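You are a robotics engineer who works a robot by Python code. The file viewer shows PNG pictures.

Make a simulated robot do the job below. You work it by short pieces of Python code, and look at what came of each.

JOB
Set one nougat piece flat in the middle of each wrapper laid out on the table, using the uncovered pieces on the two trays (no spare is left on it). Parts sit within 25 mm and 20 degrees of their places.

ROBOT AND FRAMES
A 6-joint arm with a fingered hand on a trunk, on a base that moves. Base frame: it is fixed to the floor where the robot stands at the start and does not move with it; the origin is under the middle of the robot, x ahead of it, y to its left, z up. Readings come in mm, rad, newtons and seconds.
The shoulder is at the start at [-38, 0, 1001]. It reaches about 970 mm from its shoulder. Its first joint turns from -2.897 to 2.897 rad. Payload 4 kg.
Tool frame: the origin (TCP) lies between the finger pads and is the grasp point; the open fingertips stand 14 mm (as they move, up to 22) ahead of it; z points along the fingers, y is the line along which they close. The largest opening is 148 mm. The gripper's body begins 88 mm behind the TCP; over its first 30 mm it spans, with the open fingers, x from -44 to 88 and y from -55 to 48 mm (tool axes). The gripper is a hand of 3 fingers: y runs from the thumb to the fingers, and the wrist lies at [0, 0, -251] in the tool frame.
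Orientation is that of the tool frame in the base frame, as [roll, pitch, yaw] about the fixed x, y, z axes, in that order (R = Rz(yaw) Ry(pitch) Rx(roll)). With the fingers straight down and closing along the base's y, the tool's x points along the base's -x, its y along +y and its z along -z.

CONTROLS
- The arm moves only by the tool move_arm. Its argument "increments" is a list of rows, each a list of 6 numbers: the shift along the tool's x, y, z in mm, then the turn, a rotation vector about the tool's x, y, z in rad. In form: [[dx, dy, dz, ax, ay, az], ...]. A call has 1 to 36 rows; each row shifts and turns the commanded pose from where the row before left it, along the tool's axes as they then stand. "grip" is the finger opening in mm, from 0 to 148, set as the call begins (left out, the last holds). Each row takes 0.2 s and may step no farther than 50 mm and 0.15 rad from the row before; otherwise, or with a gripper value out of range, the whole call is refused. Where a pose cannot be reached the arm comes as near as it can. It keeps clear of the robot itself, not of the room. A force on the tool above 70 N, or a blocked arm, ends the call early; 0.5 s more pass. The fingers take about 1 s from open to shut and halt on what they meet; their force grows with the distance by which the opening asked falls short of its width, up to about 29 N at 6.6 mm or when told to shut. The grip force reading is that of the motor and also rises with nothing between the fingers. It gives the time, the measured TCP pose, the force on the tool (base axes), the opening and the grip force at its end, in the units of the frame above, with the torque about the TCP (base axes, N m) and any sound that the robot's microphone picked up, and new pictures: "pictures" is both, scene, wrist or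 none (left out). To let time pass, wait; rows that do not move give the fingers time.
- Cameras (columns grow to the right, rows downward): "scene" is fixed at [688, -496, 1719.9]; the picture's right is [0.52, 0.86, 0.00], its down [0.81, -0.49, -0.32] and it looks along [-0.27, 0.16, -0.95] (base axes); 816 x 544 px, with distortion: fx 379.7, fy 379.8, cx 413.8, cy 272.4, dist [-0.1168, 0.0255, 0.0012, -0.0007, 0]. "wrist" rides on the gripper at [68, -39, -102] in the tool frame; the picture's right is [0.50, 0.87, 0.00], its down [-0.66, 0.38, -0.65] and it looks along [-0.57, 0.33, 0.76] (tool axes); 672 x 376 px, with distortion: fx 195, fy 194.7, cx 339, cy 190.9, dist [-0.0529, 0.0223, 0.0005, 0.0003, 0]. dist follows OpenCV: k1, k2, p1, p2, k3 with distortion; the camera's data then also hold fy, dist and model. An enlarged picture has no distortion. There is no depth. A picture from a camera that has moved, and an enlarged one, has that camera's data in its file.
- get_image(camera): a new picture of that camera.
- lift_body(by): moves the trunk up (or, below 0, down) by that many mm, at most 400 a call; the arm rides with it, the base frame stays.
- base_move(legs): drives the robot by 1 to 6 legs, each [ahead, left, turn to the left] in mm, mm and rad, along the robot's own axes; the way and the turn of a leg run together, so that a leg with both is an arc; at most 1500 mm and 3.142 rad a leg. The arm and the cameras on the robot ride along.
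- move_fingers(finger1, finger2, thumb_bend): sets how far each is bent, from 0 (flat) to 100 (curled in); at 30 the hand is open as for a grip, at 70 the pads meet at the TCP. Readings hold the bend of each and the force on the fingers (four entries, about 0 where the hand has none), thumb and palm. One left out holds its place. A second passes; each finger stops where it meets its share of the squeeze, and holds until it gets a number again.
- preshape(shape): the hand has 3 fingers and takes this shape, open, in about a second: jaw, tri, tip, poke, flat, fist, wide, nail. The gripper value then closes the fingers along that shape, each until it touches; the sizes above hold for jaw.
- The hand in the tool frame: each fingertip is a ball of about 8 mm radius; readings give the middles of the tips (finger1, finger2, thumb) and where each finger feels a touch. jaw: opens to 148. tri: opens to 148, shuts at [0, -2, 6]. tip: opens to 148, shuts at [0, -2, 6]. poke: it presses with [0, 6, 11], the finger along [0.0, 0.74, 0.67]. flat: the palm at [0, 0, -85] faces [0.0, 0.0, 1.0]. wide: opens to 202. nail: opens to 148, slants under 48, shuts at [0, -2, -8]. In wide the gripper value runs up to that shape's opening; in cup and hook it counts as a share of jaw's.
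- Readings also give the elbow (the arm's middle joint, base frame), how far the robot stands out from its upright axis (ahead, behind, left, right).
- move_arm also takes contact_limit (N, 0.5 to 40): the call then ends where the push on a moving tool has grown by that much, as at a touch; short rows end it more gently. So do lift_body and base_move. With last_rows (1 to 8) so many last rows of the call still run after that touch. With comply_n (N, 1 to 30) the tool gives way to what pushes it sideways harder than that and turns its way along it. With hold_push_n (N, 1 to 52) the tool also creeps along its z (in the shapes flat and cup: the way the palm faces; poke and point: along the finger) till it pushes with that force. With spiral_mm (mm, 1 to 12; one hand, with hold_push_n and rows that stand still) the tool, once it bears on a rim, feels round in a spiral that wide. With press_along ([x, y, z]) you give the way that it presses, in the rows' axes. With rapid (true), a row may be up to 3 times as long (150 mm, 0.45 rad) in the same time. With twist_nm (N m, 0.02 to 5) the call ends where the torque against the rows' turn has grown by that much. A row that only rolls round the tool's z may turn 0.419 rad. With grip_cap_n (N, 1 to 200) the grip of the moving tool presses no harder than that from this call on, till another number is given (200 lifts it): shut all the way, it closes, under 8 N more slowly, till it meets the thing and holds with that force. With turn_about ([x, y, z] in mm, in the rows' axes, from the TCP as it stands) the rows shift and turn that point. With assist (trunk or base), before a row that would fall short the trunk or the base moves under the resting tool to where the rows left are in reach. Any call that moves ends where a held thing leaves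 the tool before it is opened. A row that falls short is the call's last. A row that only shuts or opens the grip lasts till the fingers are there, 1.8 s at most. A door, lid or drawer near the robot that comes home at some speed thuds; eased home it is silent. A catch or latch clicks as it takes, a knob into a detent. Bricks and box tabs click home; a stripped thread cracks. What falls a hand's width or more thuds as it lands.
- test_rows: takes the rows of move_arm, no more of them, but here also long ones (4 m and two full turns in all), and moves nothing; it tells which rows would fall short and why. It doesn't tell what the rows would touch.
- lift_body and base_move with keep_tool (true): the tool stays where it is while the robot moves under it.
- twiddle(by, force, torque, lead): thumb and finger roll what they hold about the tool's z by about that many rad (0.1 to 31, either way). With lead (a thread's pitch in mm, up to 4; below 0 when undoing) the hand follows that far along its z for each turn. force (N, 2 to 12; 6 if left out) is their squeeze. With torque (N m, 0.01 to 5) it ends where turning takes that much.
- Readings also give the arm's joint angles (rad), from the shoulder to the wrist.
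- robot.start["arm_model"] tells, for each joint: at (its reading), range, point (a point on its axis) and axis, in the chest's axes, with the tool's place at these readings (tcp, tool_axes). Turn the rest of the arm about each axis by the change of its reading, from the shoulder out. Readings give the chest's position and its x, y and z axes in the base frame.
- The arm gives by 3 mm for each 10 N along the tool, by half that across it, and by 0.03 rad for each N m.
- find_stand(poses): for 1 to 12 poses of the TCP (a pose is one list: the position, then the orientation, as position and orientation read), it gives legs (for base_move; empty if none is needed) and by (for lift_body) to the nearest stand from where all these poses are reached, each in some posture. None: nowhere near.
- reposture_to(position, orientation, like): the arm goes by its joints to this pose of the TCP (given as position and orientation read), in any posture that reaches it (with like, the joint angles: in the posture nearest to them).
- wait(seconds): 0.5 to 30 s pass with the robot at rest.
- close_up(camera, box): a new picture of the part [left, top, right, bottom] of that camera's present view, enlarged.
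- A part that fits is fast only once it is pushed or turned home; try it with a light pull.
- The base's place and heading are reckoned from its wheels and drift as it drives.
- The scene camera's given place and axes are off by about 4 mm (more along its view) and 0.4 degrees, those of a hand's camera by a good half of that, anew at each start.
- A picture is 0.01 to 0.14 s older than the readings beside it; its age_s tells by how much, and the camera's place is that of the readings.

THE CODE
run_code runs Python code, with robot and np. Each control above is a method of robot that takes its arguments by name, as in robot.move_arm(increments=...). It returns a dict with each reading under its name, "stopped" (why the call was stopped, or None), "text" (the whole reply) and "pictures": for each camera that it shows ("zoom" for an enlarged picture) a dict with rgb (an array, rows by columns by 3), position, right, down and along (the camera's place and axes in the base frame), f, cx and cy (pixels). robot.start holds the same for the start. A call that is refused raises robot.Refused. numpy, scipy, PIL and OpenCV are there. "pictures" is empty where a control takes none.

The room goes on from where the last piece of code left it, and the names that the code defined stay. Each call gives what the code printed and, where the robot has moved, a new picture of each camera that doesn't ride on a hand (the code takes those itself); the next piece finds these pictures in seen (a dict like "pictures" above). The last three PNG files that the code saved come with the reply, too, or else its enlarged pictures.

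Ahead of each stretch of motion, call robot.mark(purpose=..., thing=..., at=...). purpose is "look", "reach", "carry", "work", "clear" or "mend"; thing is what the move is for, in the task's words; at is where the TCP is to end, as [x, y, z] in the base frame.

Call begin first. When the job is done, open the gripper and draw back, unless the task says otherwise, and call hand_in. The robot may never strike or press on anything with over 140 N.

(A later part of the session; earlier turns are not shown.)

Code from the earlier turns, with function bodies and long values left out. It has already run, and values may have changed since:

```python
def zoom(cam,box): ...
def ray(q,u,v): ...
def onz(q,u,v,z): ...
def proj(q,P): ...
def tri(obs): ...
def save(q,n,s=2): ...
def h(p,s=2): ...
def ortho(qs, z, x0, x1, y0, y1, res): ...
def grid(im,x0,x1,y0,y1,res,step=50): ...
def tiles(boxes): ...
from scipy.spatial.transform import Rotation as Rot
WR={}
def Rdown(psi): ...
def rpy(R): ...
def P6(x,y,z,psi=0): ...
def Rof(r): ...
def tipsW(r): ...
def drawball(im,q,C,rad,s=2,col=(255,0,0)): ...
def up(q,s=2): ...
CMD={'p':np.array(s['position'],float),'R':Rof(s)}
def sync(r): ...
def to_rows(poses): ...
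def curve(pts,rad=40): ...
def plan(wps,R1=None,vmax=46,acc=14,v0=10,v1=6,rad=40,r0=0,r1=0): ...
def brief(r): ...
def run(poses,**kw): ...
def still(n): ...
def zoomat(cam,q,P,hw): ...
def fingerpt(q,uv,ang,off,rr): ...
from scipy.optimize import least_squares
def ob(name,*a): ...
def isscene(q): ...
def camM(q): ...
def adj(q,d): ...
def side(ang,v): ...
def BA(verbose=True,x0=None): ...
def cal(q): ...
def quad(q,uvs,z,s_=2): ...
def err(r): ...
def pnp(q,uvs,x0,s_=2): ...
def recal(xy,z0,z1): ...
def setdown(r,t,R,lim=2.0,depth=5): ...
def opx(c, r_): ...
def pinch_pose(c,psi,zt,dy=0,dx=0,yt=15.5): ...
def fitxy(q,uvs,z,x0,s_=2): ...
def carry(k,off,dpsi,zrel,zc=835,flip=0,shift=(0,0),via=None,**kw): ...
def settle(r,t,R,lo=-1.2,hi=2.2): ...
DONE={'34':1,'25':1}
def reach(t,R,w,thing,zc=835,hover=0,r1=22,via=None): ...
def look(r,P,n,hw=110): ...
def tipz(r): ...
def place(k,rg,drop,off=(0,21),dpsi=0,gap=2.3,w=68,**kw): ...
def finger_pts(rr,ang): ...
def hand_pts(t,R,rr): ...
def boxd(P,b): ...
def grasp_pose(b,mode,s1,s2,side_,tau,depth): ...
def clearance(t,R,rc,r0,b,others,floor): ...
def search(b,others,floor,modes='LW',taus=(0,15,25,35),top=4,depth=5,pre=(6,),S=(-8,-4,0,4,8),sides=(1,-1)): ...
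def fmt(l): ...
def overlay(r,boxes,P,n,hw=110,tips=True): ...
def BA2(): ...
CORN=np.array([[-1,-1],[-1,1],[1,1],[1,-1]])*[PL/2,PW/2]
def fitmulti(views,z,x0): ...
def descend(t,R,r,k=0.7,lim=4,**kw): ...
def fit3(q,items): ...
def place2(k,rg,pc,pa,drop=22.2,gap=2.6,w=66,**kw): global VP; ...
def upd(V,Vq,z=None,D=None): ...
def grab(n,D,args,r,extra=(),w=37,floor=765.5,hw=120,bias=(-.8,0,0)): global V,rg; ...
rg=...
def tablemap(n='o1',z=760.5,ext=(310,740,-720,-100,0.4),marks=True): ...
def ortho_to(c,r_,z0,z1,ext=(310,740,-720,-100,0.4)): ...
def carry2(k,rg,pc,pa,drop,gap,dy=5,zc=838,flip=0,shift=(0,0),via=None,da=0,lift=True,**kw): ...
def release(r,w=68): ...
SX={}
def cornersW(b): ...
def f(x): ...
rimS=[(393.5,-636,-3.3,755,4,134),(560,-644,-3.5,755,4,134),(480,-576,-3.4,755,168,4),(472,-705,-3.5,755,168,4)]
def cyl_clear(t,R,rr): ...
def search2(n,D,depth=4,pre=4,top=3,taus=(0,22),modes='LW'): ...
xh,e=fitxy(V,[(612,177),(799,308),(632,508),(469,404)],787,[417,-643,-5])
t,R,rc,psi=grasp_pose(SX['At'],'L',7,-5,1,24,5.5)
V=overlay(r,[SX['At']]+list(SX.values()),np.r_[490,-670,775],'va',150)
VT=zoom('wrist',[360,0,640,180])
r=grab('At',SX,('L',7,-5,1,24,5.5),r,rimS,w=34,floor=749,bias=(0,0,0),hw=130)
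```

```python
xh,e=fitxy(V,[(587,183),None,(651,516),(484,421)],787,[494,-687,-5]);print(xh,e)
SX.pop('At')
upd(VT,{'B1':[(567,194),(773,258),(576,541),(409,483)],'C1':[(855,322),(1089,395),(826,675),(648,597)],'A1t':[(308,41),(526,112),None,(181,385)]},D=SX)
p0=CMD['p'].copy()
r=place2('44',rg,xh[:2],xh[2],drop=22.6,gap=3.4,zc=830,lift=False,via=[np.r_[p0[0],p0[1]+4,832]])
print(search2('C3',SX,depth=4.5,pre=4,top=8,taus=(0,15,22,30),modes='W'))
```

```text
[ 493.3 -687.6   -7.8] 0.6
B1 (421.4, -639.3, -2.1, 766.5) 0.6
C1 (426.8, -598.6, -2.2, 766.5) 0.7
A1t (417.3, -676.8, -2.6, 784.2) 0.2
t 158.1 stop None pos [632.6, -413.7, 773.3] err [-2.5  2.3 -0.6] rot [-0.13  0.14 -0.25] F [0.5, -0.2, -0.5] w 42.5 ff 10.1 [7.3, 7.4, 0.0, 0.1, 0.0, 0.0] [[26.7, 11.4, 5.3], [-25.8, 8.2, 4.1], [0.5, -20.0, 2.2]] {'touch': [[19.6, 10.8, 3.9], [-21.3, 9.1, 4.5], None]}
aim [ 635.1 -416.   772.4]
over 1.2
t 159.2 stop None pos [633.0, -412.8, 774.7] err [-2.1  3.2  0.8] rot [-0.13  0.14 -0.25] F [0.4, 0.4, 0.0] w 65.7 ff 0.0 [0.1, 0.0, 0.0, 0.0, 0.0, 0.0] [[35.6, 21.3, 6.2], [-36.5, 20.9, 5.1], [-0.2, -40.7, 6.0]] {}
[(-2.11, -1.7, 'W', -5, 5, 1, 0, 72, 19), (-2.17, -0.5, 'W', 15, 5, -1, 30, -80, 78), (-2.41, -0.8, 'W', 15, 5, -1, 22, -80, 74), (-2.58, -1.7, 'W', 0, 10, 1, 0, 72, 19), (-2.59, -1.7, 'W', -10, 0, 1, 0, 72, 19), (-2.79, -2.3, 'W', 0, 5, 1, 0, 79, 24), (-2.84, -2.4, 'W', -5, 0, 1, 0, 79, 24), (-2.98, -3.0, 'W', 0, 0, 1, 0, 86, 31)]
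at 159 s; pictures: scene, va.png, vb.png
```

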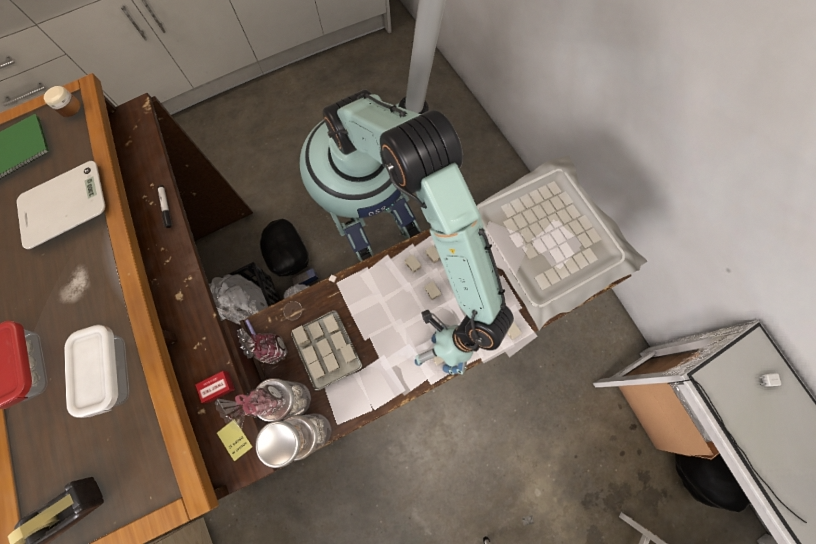

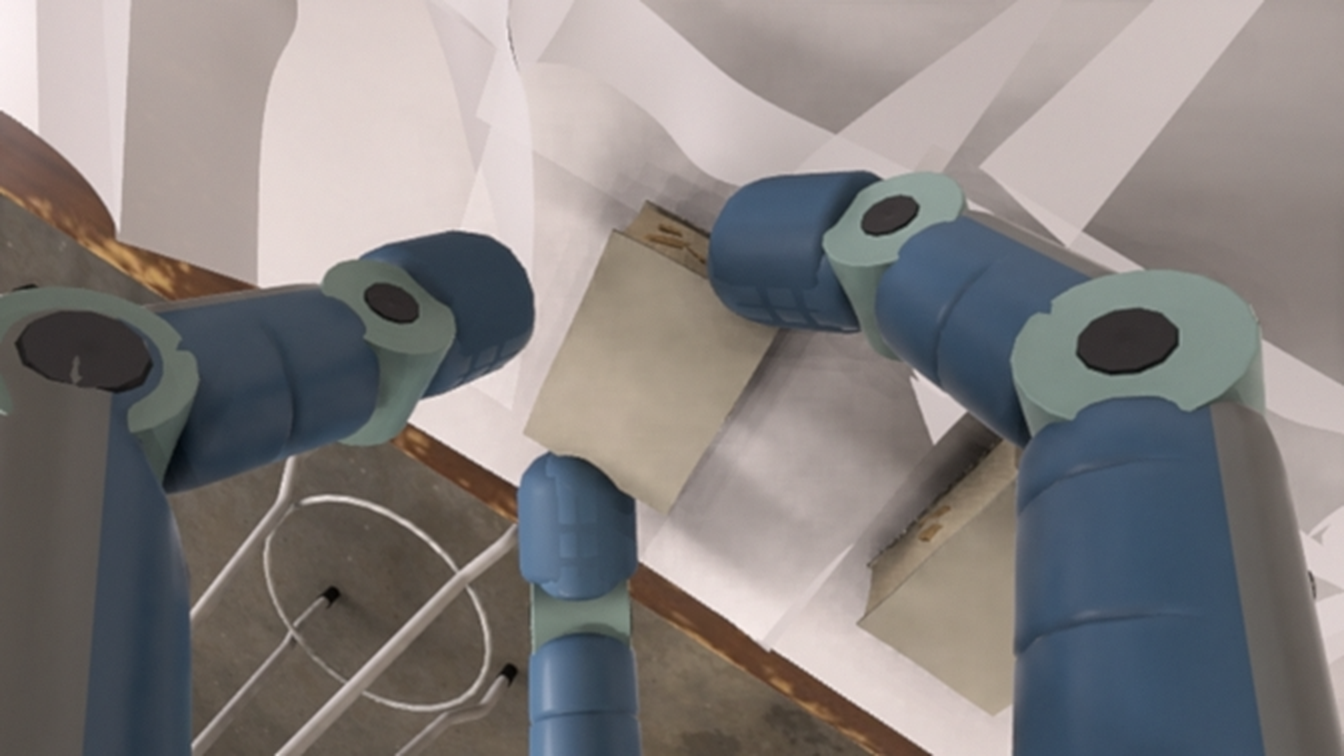

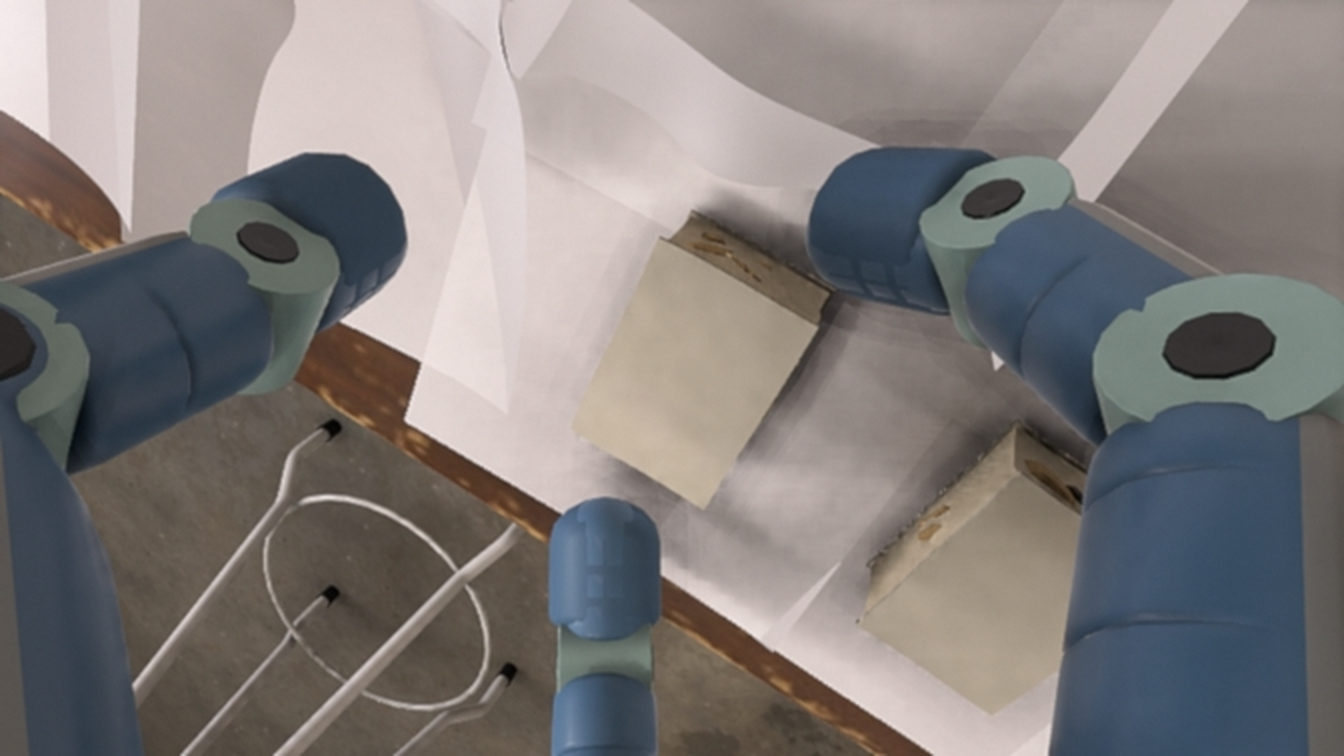

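```python
def liftoff(dz=24):
    p0=CMD['p'].copy();robot.mark(purpose='clear',thing='nougat piece',at=[float(v) for v in p0+[0,0,dz]])
    return run([(p0+[0,0,dz*f],CMD['R']) for f in (.35,1)])
def reach2(t,R,w,thing,zc=822,hover=20,r1=10,via=None):
    robot.mark(purpose='reach',thing=thing,at=[float(v) for v in t])
    p0=CMD['p'];ps=plan([np.r_[p0[:2],max(zc,p0[2]+5)]]+(via or [])+[np.r_[t[:2],zc],t+[0,0,hover]],R,rad=35,r0=5,r1=r1,v0=12,v1=3,acc=10)
    tr=robot.test_rows(increments=to_rows(ps))['text'];assert tr.startswith('every row'),tr
    print('least room to the jars and bag',min(cyl_clear(a,b,w/2+8) for a,b in ps).round(1),len(ps))
    r=run(ps,pictures='wrist',grip=w);print('aim',t.round(1));return r
aC3=('W',14,6,-1,24,4.5)
t,R,rc,psi=grasp_pose(SX['C3'],*aC3);print(t,rc,psi,clearance(t,R,rc,rc+4,SX['C3'],[v for k,v in SX.items() if k!='C3']+rimS,746))
r=liftoff()
r=reach2(t,R,41,'nougat piece on the small tray')
V=overlay(r,[SX['C3']]+list(SX.values()),np.r_[510,-610,766],'va',130)
```

```text
[ 518.15204759 -596.3428499   772.35149469] 23.94779043391409 -82.57969825512896 -1.9414226757318307
t 160.1 stop None pos [634.7, -413.3, 798.6] err [-0.4  2.7  0.7] rot [ 0.01 -0.06 -0.25] F [0.0, -0.6, -0.2] w 65.7 ff 0.2 [0.1, 0.0, 0.0, 0.0, 0.0, 0.0] [[35.6, 21.3, 6.2], [-36.5, 20.9, 5.1], [-0.2, -40.7, 6.0]] {}
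least room to the jars and bag 72.1 12
t 163.0 stop None pos [518.4, -597.5, 792.2] err [ 0.2 -1.2 -0.2] rot [-0.01  0.04  0.1 ] F [0.0, -0.4, 0.1] w 39.7 ff 0.1 [0.1, 0.0, 0.0, 0.1, 0.0, 0.0] [[23.9, 13.7, 5.5], [-25.0, 13.6, 6.1], [-0.8, -29.6, 5.5]] {}
aim [ 518.2 -596.3  772.4]
at 163 s; pictures: scene, va.png
```

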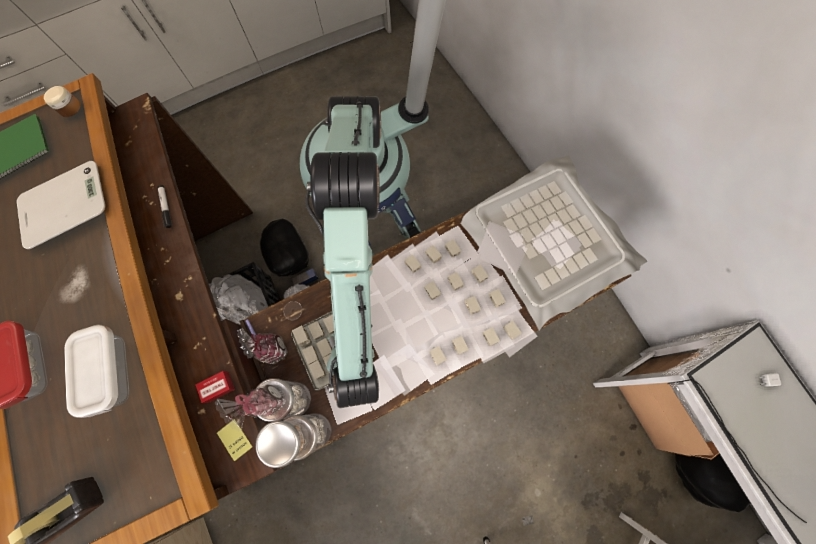

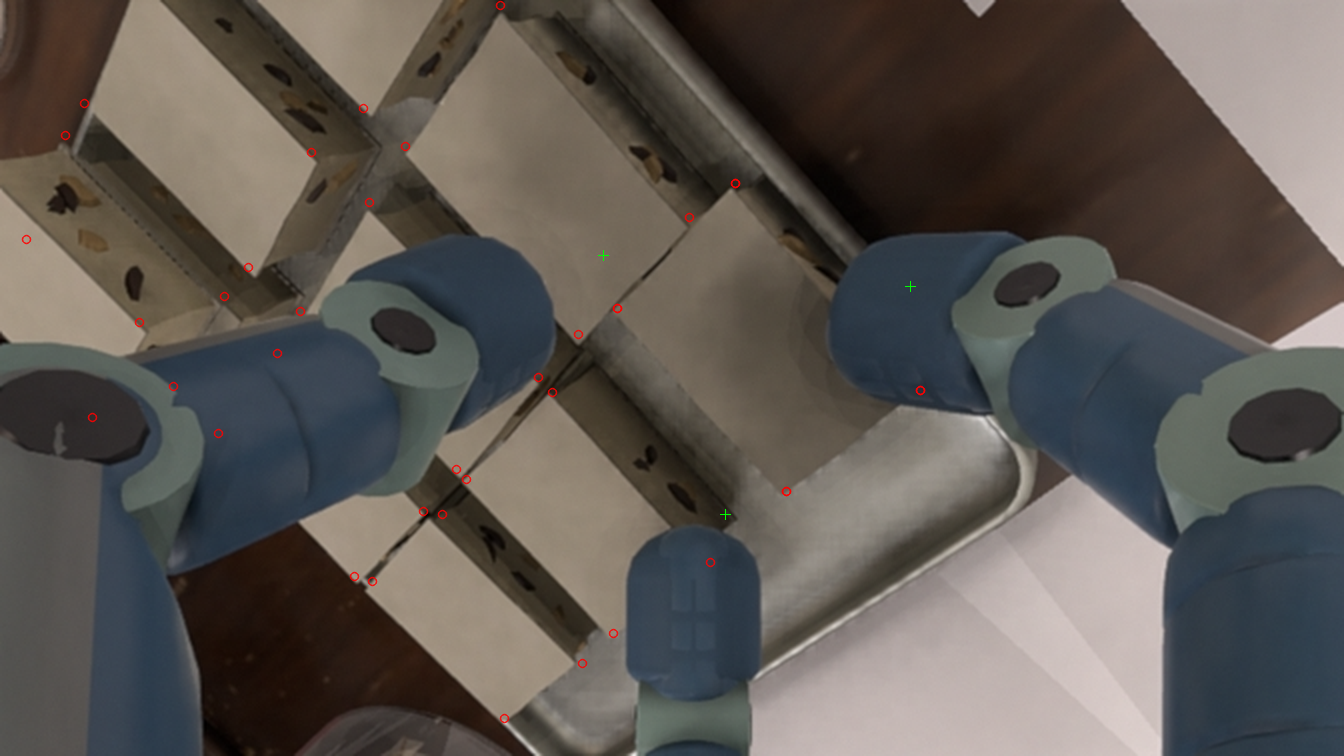

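```python
upd(V,{'C3':[(616,313),(734,188),None,(788,494)],'C2':[(405,151),(500,11),(690,225),(580,342)],'A3':[(365,588),(433,516),(574,664),None],'B3':[(463,482),(553,396),None,None]},D=SX)
r=grab('C3',SX,aC3,r,rimS,w=22,floor=746,bias=(0,.7,0),hw=130)
```

```text
C3 (516.9, -595.0, -3.0, 766.5) 0.1
C2 (475.9, -601.1, -4.1, 766.5) 0.4
A3 (512.7, -683.3, -3.7, 766.5) 0.5
B3 (515.3, -643.9, -5.6, 766.5) 0.3
[ 518.5 -596.7  772.4] 23.9 -81.9 clear -0.8
t 164.4 stop None pos [517.0, -593.7, 772.1] err [-1.3  1.5 -0.4] rot [ 0.12 -0.06 -0.2 ] F [0.3, -0.6, 0.2] w 39.7 ff 0.1 [0.1, 0.1, 0.1, 0.1, 0.0, 0.0] [[23.9, 13.7, 5.5], [-25.0, 13.6, 6.1], [-0.8, -29.6, 5.5]] {}
off aim [-1.5  2.3 -0.3]
t 166.0 stop None pos [517.0, -593.7, 772.1] err [-1.3  1.5 -0.4] rot [ 0.12 -0.06 -0.2 ] F [-0.2, -0.8, -0.1] w 27.5 ff 9.8 [7.7, 7.7, 0.1, 0.0, 0.0, 0.0] [[20.3, 5.7, 3.6], [-19.9, 6.6, 4.9], [-0.5, -10.9, 0.7]] {'touch': [[15.1, 5.9, 5.1], [-13.9, 6.4, 3.6], None]}
at 166 s; pictures: scene, va.png, vb.png
```

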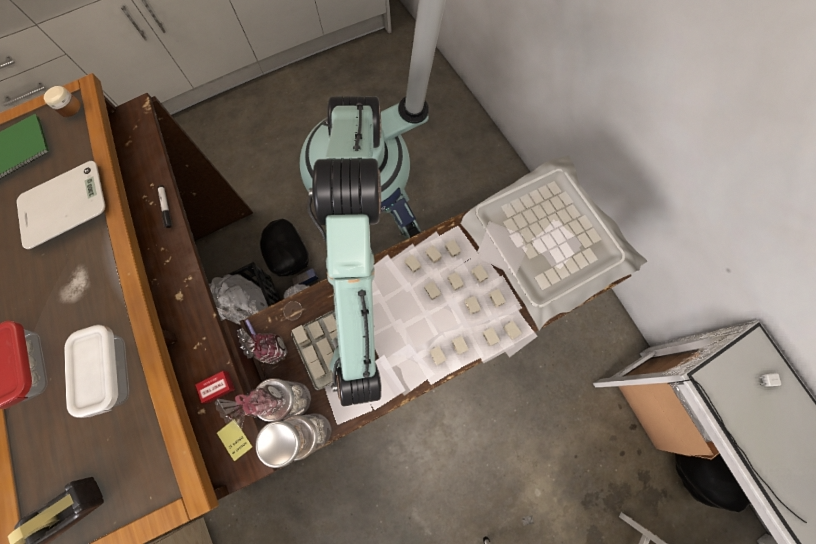

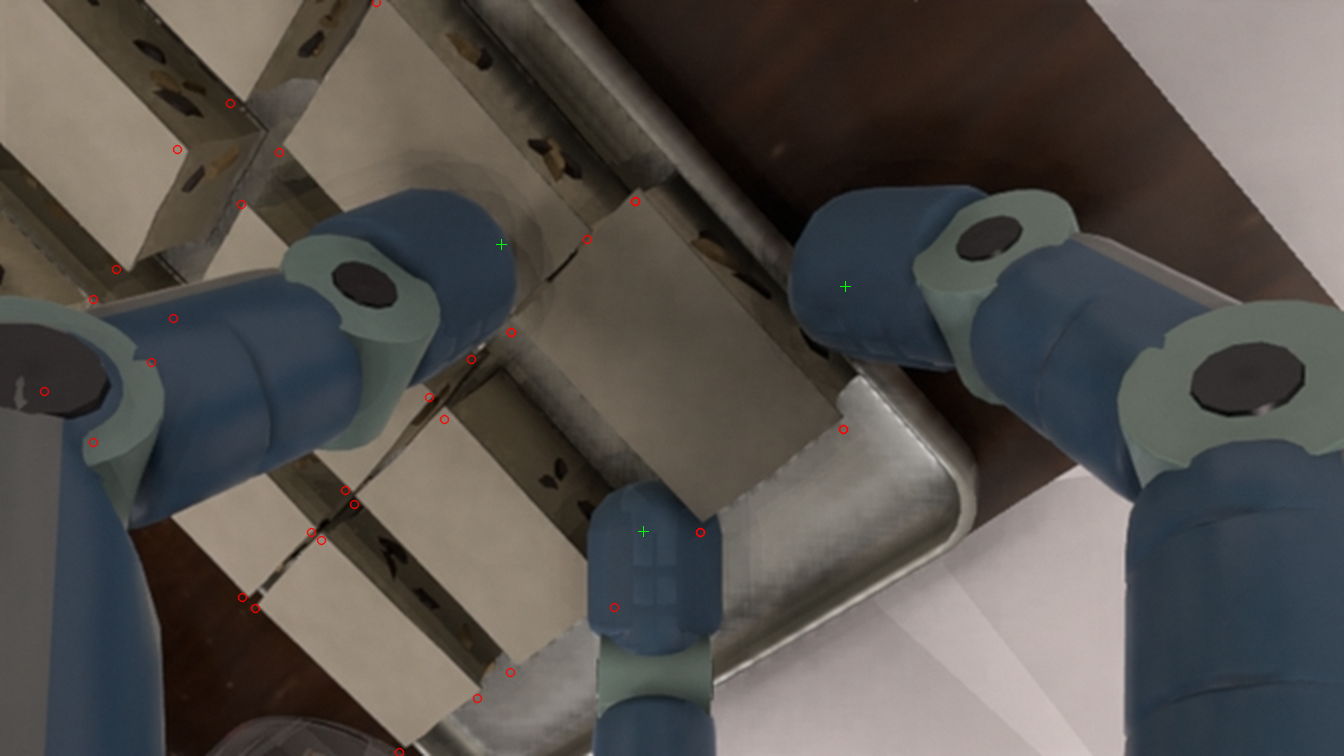

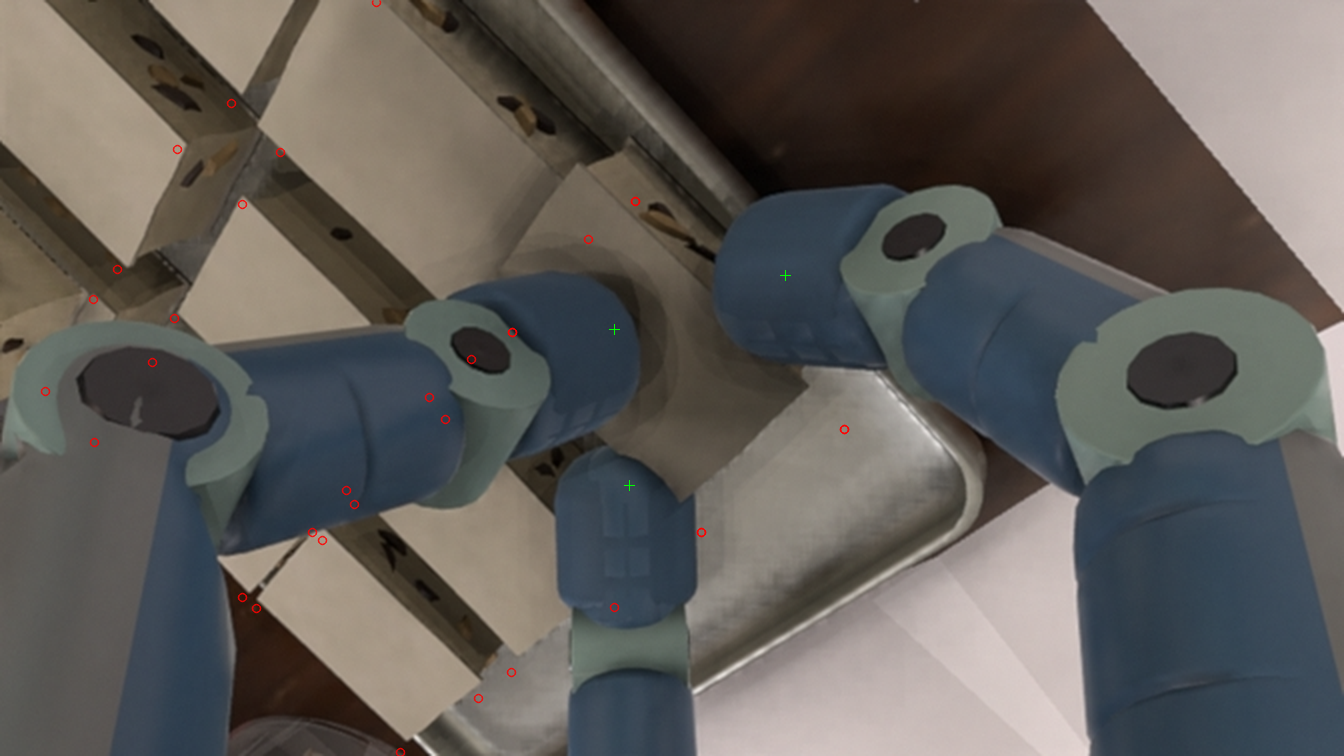

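```python
def pnp3(q,uvs,x0):
    c=cal(q);idx=[i for i,u in enumerate(uvs) if u]
    def f(x):
        Rm=Rot.from_euler('xyz',x[3:],degrees=True).as_matrix()
        return np.r_[(proj(c,x[:3]+np.c_[CORN[idx],np.zeros(len(idx))]@Rm.T)-np.array([h(uvs[i]) for i in idx])).ravel(),x[3:5]/6,(x[2]-x0[2])/3]
    so=least_squares(f,x0);return so.x.round(1),abs(so.fun).max().round(1)
uv=[None,(579,165),(808,386),(680,502)]
print(pnp3(V,uv,[511,-596,769,0,0,0]))
xh,e=fitxy(V,uv,769,[511,-596,0]);print(xh,e)
upd(V,{'C2':[(258,123),None,(562,177),None]},D=SX)
SX.pop('C3')
r,zc_=carry2('33',rg,xh[:2],xh[2],5.4,4.5,zc=815)
print('over',tipz(r)-zc_)
V=look(r,np.r_[WR['33'][0],762],'va',130)
```

```text
(array([ 5.103e+02, -5.943e+02,  7.685e+02,  3.300e+00, -7.000e-01,
        1.300e+00]), np.float64(0.6))
[ 510.3 -594.1    1.5] 0.6
C2 (469.8, -598.7, 0.4, 766.5) 0.4
t 168.1 stop stopped in row 9: the held thing left the tool; the commanded pose is now the measured one pos [564.3, -393.7, 803.2] err [-16.  -60.5  30.5] rot [-0.23  0.09  1.61] F [-0.5, 0.4, 0.3] w 27.0 ff 10.1 [7.8, 7.7, 0.0, 0.0, 0.2, 0.0] [[20.3, 5.7, 3.6], [-19.9, 6.6, 4.9], [-0.5, -10.9, 0.7]] {'touch': [[15.2, 5.1, 5.0], [-13.8, 6.7, 4.0], None]}
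aim [ 580.3 -333.2  771.2]
over 31.98717344424051
at 168 s; pictures: scene, va.png
```

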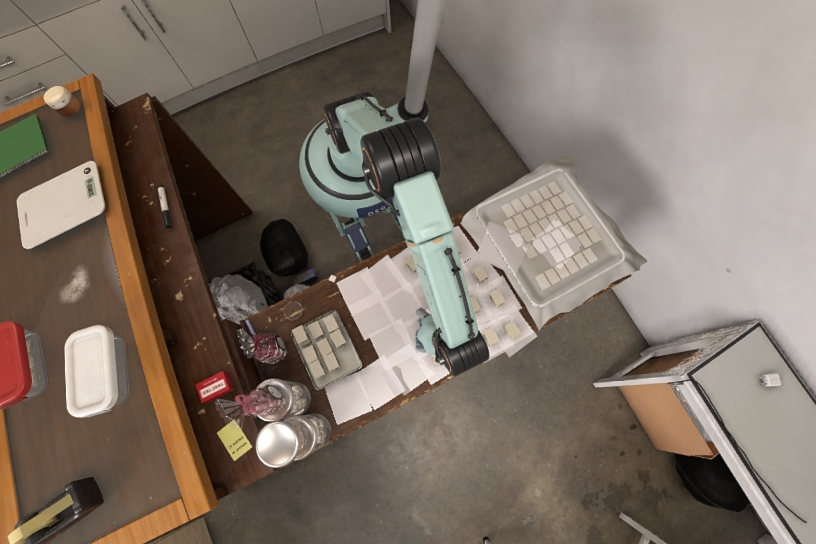

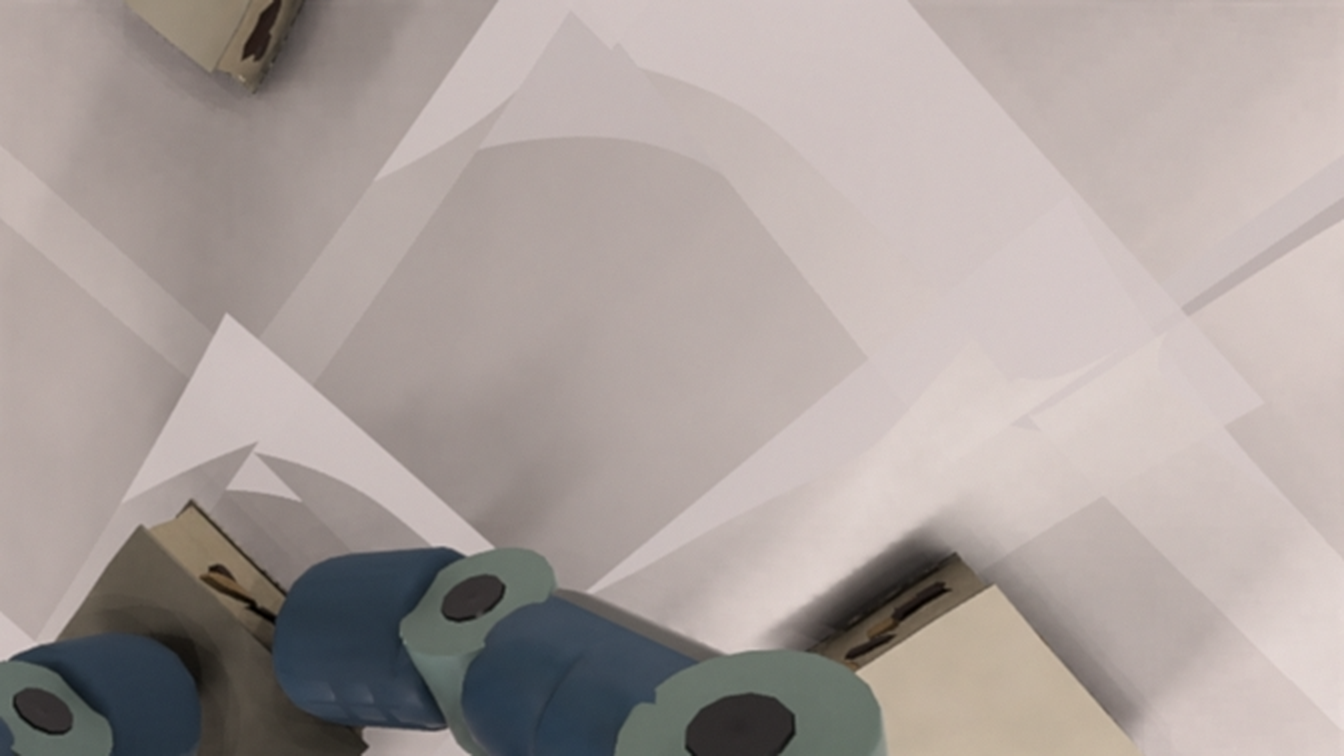

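```python
print(r['text'])
Wn=r['pictures']['wrist'];save(Wn,'w')
V=look(r,np.array(r['position']),'va',110)
ZB2=zoom('scene',[285,305,375,395]);save(ZB2,'s')
```

```text
clock: 168.1
position: [564.3, -393.7, 803.2]
orientation: [-2.721, 0.004, 1.624]
force: [-0.5, 0.4, 0.3]
torque: [0.01, 0.01, -0.02]
grip_width: 27.0
finger_force: 10.1
shape: jaw
bend: [64.0, 64.0, 65.0]
finger forces: [7.8, 7.7, 0.0, 0.0, 0.2, 0.0]
fingertips: [[20.3, 5.7, 3.6], [-19.9, 6.6, 4.9], [-0.5, -10.9, 0.7]]
touch: [[15.2, 5.1, 5.0], [-13.8, 6.7, 4.0], -]
joint angles: [0.14, 0.604, 0.0, 1.501, -0.059, 1.255, -0.161]
elbow: [385.2, -343.5, 1237.7]
joints allow a turn about the tool's z of: [3.142, -2.793]
trunk travel left (down, up): [-150.0, 167.0]
robot x, y, heading: [130.8, -309.2, 0.004]
stands out: [589.0, 316.0, 356.0, 260.0]
chest position: [64.2, -310.9, 1006.7]
chest axes: [[0.9806, 0.0044, -0.1958], [-0.0044, 1.0, 0.0005], [0.1958, 0.0004, 0.9806]]
stopped in row 9: the held thing left the tool; the commanded pose is now the measured one
at 168 s; pictures: w.png, va.png, s.png
```

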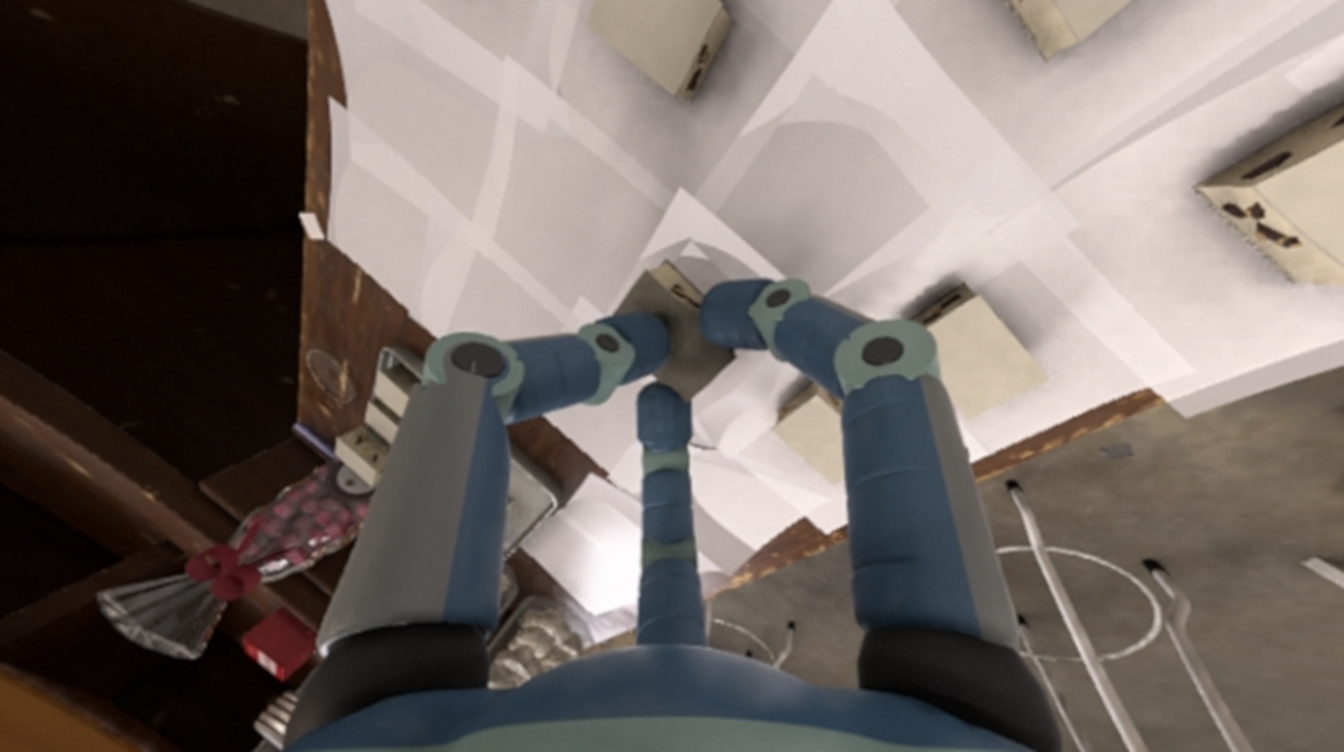

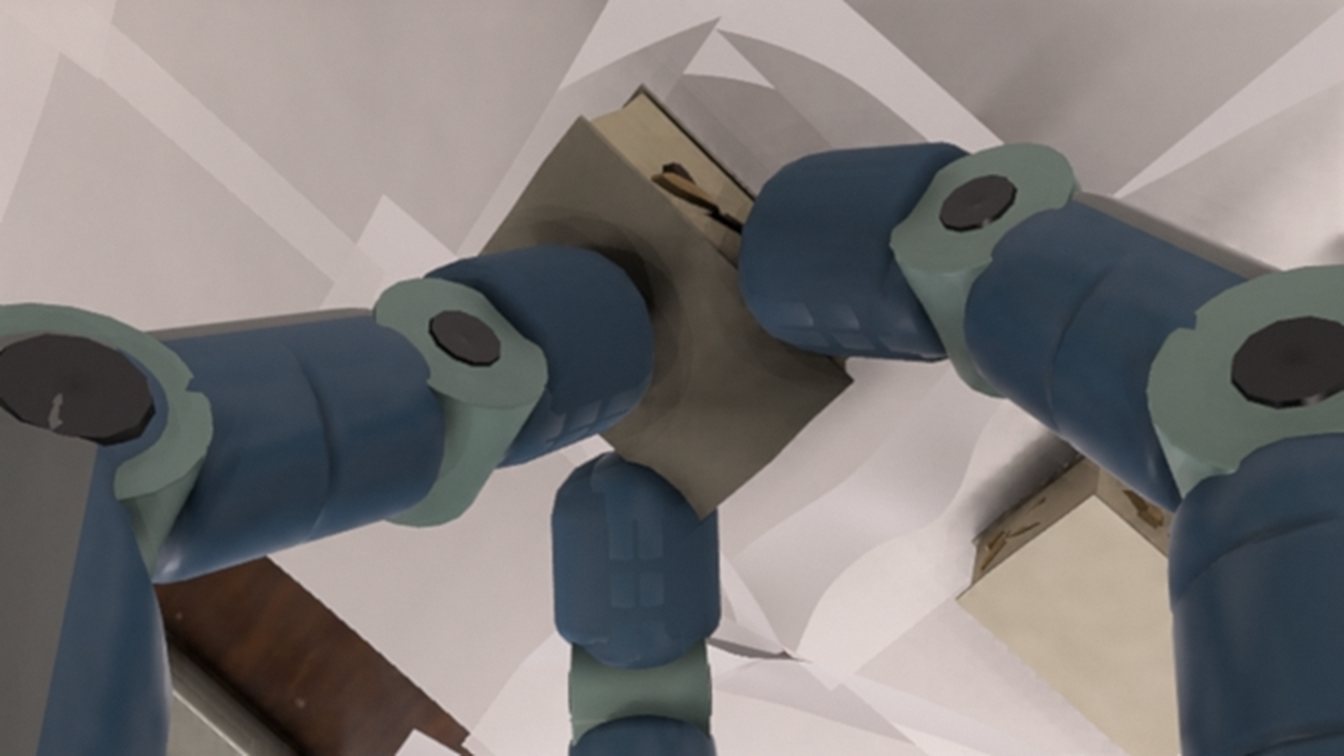

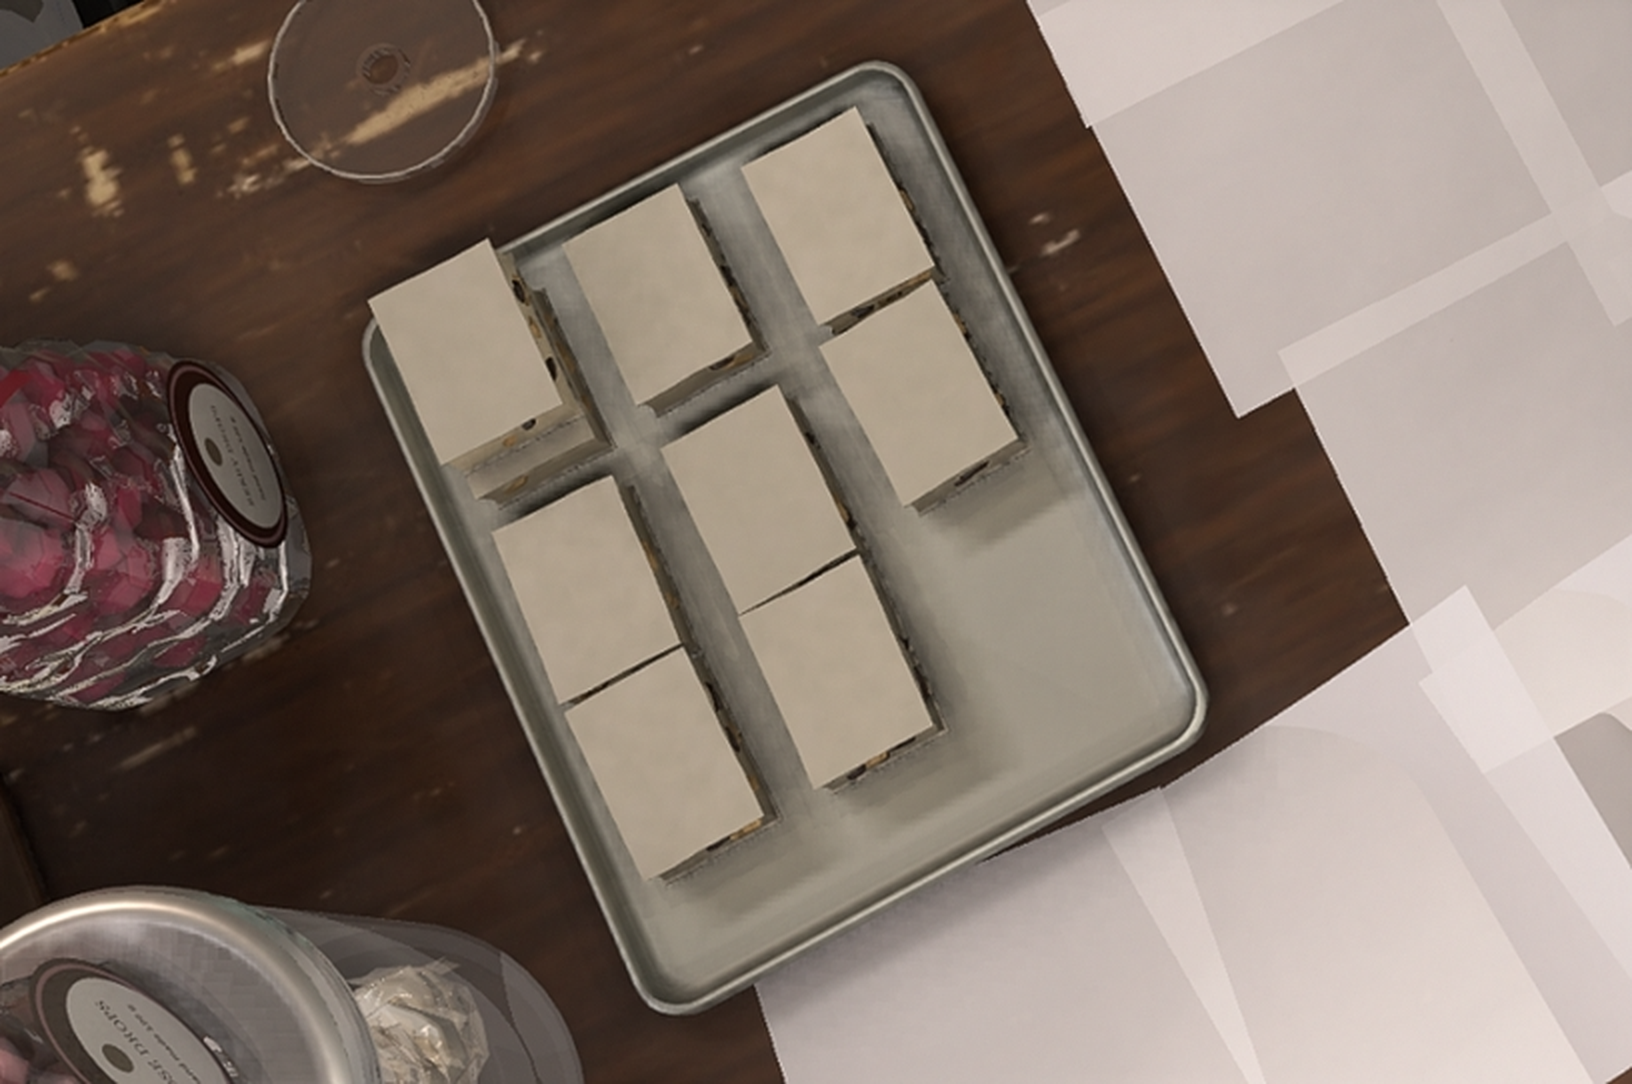

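```python
uv=[None,(582,116),(854,380),(704,519)]
x6,e=pnp3(V,uv,[r['position'][0]-6,r['position'][1],r['position'][2]-3.5,0,0,-4]);print(x6,e,x6[:3]-r['position'])
c,a,_=WR['33'];Z=Rot.from_euler('z',a-x6[5],degrees=True).as_matrix();R=Z@CMD['R']
o=np.r_[x6[:2]-r['position'][:2],0]+CMD['R']@np.array([0,5,0])*[1,1,0]
t=np.r_[c,0]-Z@o;t[2]=rg['position'][2]-5.4+3.0;zc_=tipz(rg)-5.4+3.0;print(t)
r=run(plan([np.r_[t[:2],802],t+[0,0,1.2]],R,rad=25,r1=15,v0=8,v1=3,acc=10),pictures='wrist')
d=tipz(r)-zc_;print('over',d)
V=look(r,np.r_[c,762],'va',130)
if not r['stopped'] and -1.8<d<2.6:
    r=release(r,52);DONE['33']=1;VP=look(r,np.r_[c,762],'vb',130)
```

```text
[ 559.  -393.4  799.6    3.8   -2.1   -2.9] 0.6 [-5.3  0.3 -3.6]
[ 578.90323553 -333.2427398   769.7       ]
t 169.5 stop stopped in row 5: the held thing left the tool; the commanded pose is now the measured one pos [577.0, -335.6, 788.4] err [-1.9 -2.4 17.5] rot [ 0.23 -0.23  0.39] F [-0.3, 0.7, -0.1] w 27.0 ff 10.4 [7.8, 7.8, 0.1, 0.1, 0.1, 0.0] [[20.3, 5.7, 3.6], [-19.9, 6.6, 4.9], [-0.5, -10.9, 0.7]] {'touch': [[14.6, 5.0, 3.7], [-14.6, 6.9, 3.8], None]}
over 18.70348831391175
at 170 s; pictures: scene, va.png
```

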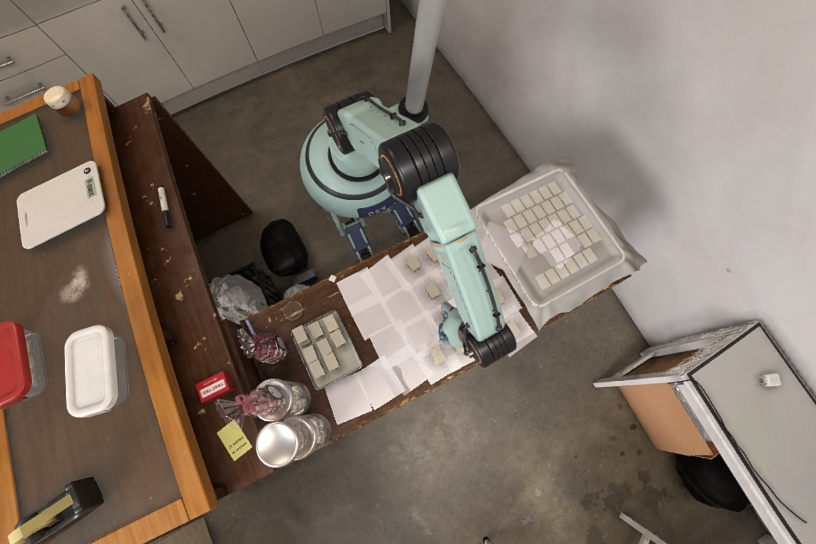

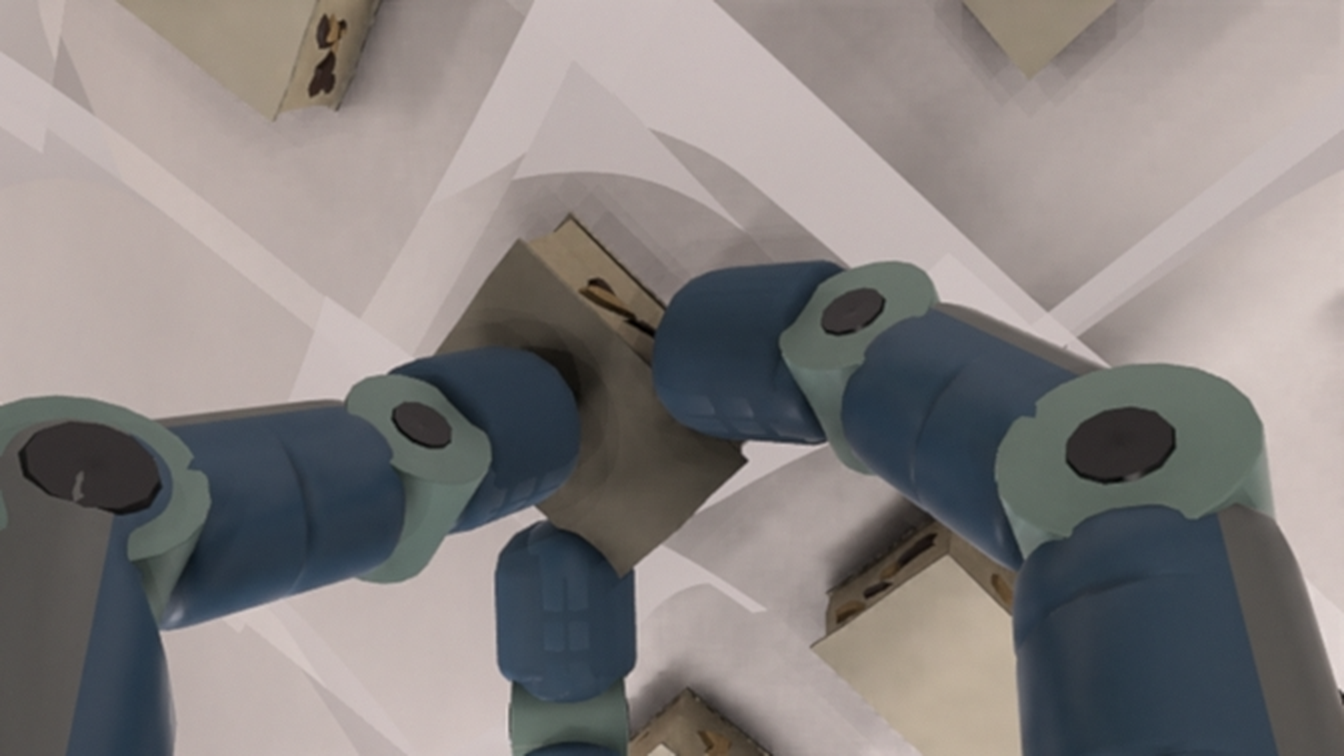

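```python
def finish(t,R,zc_,w,k):
    global VP
    for i in range(3):
        r=run(plan([t+[0,0,1.0]],R,v0=6,v1=3,acc=5),pictures='wrist')
        if not r['stopped'] or min(r['finger forces'][:2])<.4: break
    d=tipz(r)-zc_;print('over',round(d,1))
    look(r,np.r_[WR[k][0],762],'va',130)
    if min(r['finger forces'][:2])>.4 and -2<d<2.8:
        r=release(r,w);DONE[k]=1;VP=look(r,np.r_[WR[k][0],762],'vb',130)
    return r
r=finish(t,R,zc_,52,'33')
```

```text
t 170.4 stop None pos [579.4, -333.3, 770.2] err [ 0.5 -0.1 -0.5] rot [-0.35  0.17 -0.19] F [0.8, -0.1, -0.8] w 27.0 ff 10.2 [7.8, 7.8, 0.0, 0.0, 0.0, 0.1] [[20.3, 5.7, 3.6], [-19.9, 6.6, 4.9], [-0.5, -10.9, 0.7]] {'touch': [[13.6, 4.6, 4.8], [-14.3, 7.5, 4.4], None]}
over 0.5
t 171.4 stop None pos [579.5, -333.3, 770.7] err [ 0.6 -0.1  0. ] rot [-0.35  0.23 -0.24] F [-0.3, 0.1, 0.6] w 51.5 ff 0.0 [0.1, 0.1, 0.1, 0.1, 0.0, 0.0] [[28.7, 17.5, 6.0], [-30.0, 17.4, 6.7], [0.5, -33.9, 6.9]] {}
at 171 s; pictures: scene, va.png, vb.png
```

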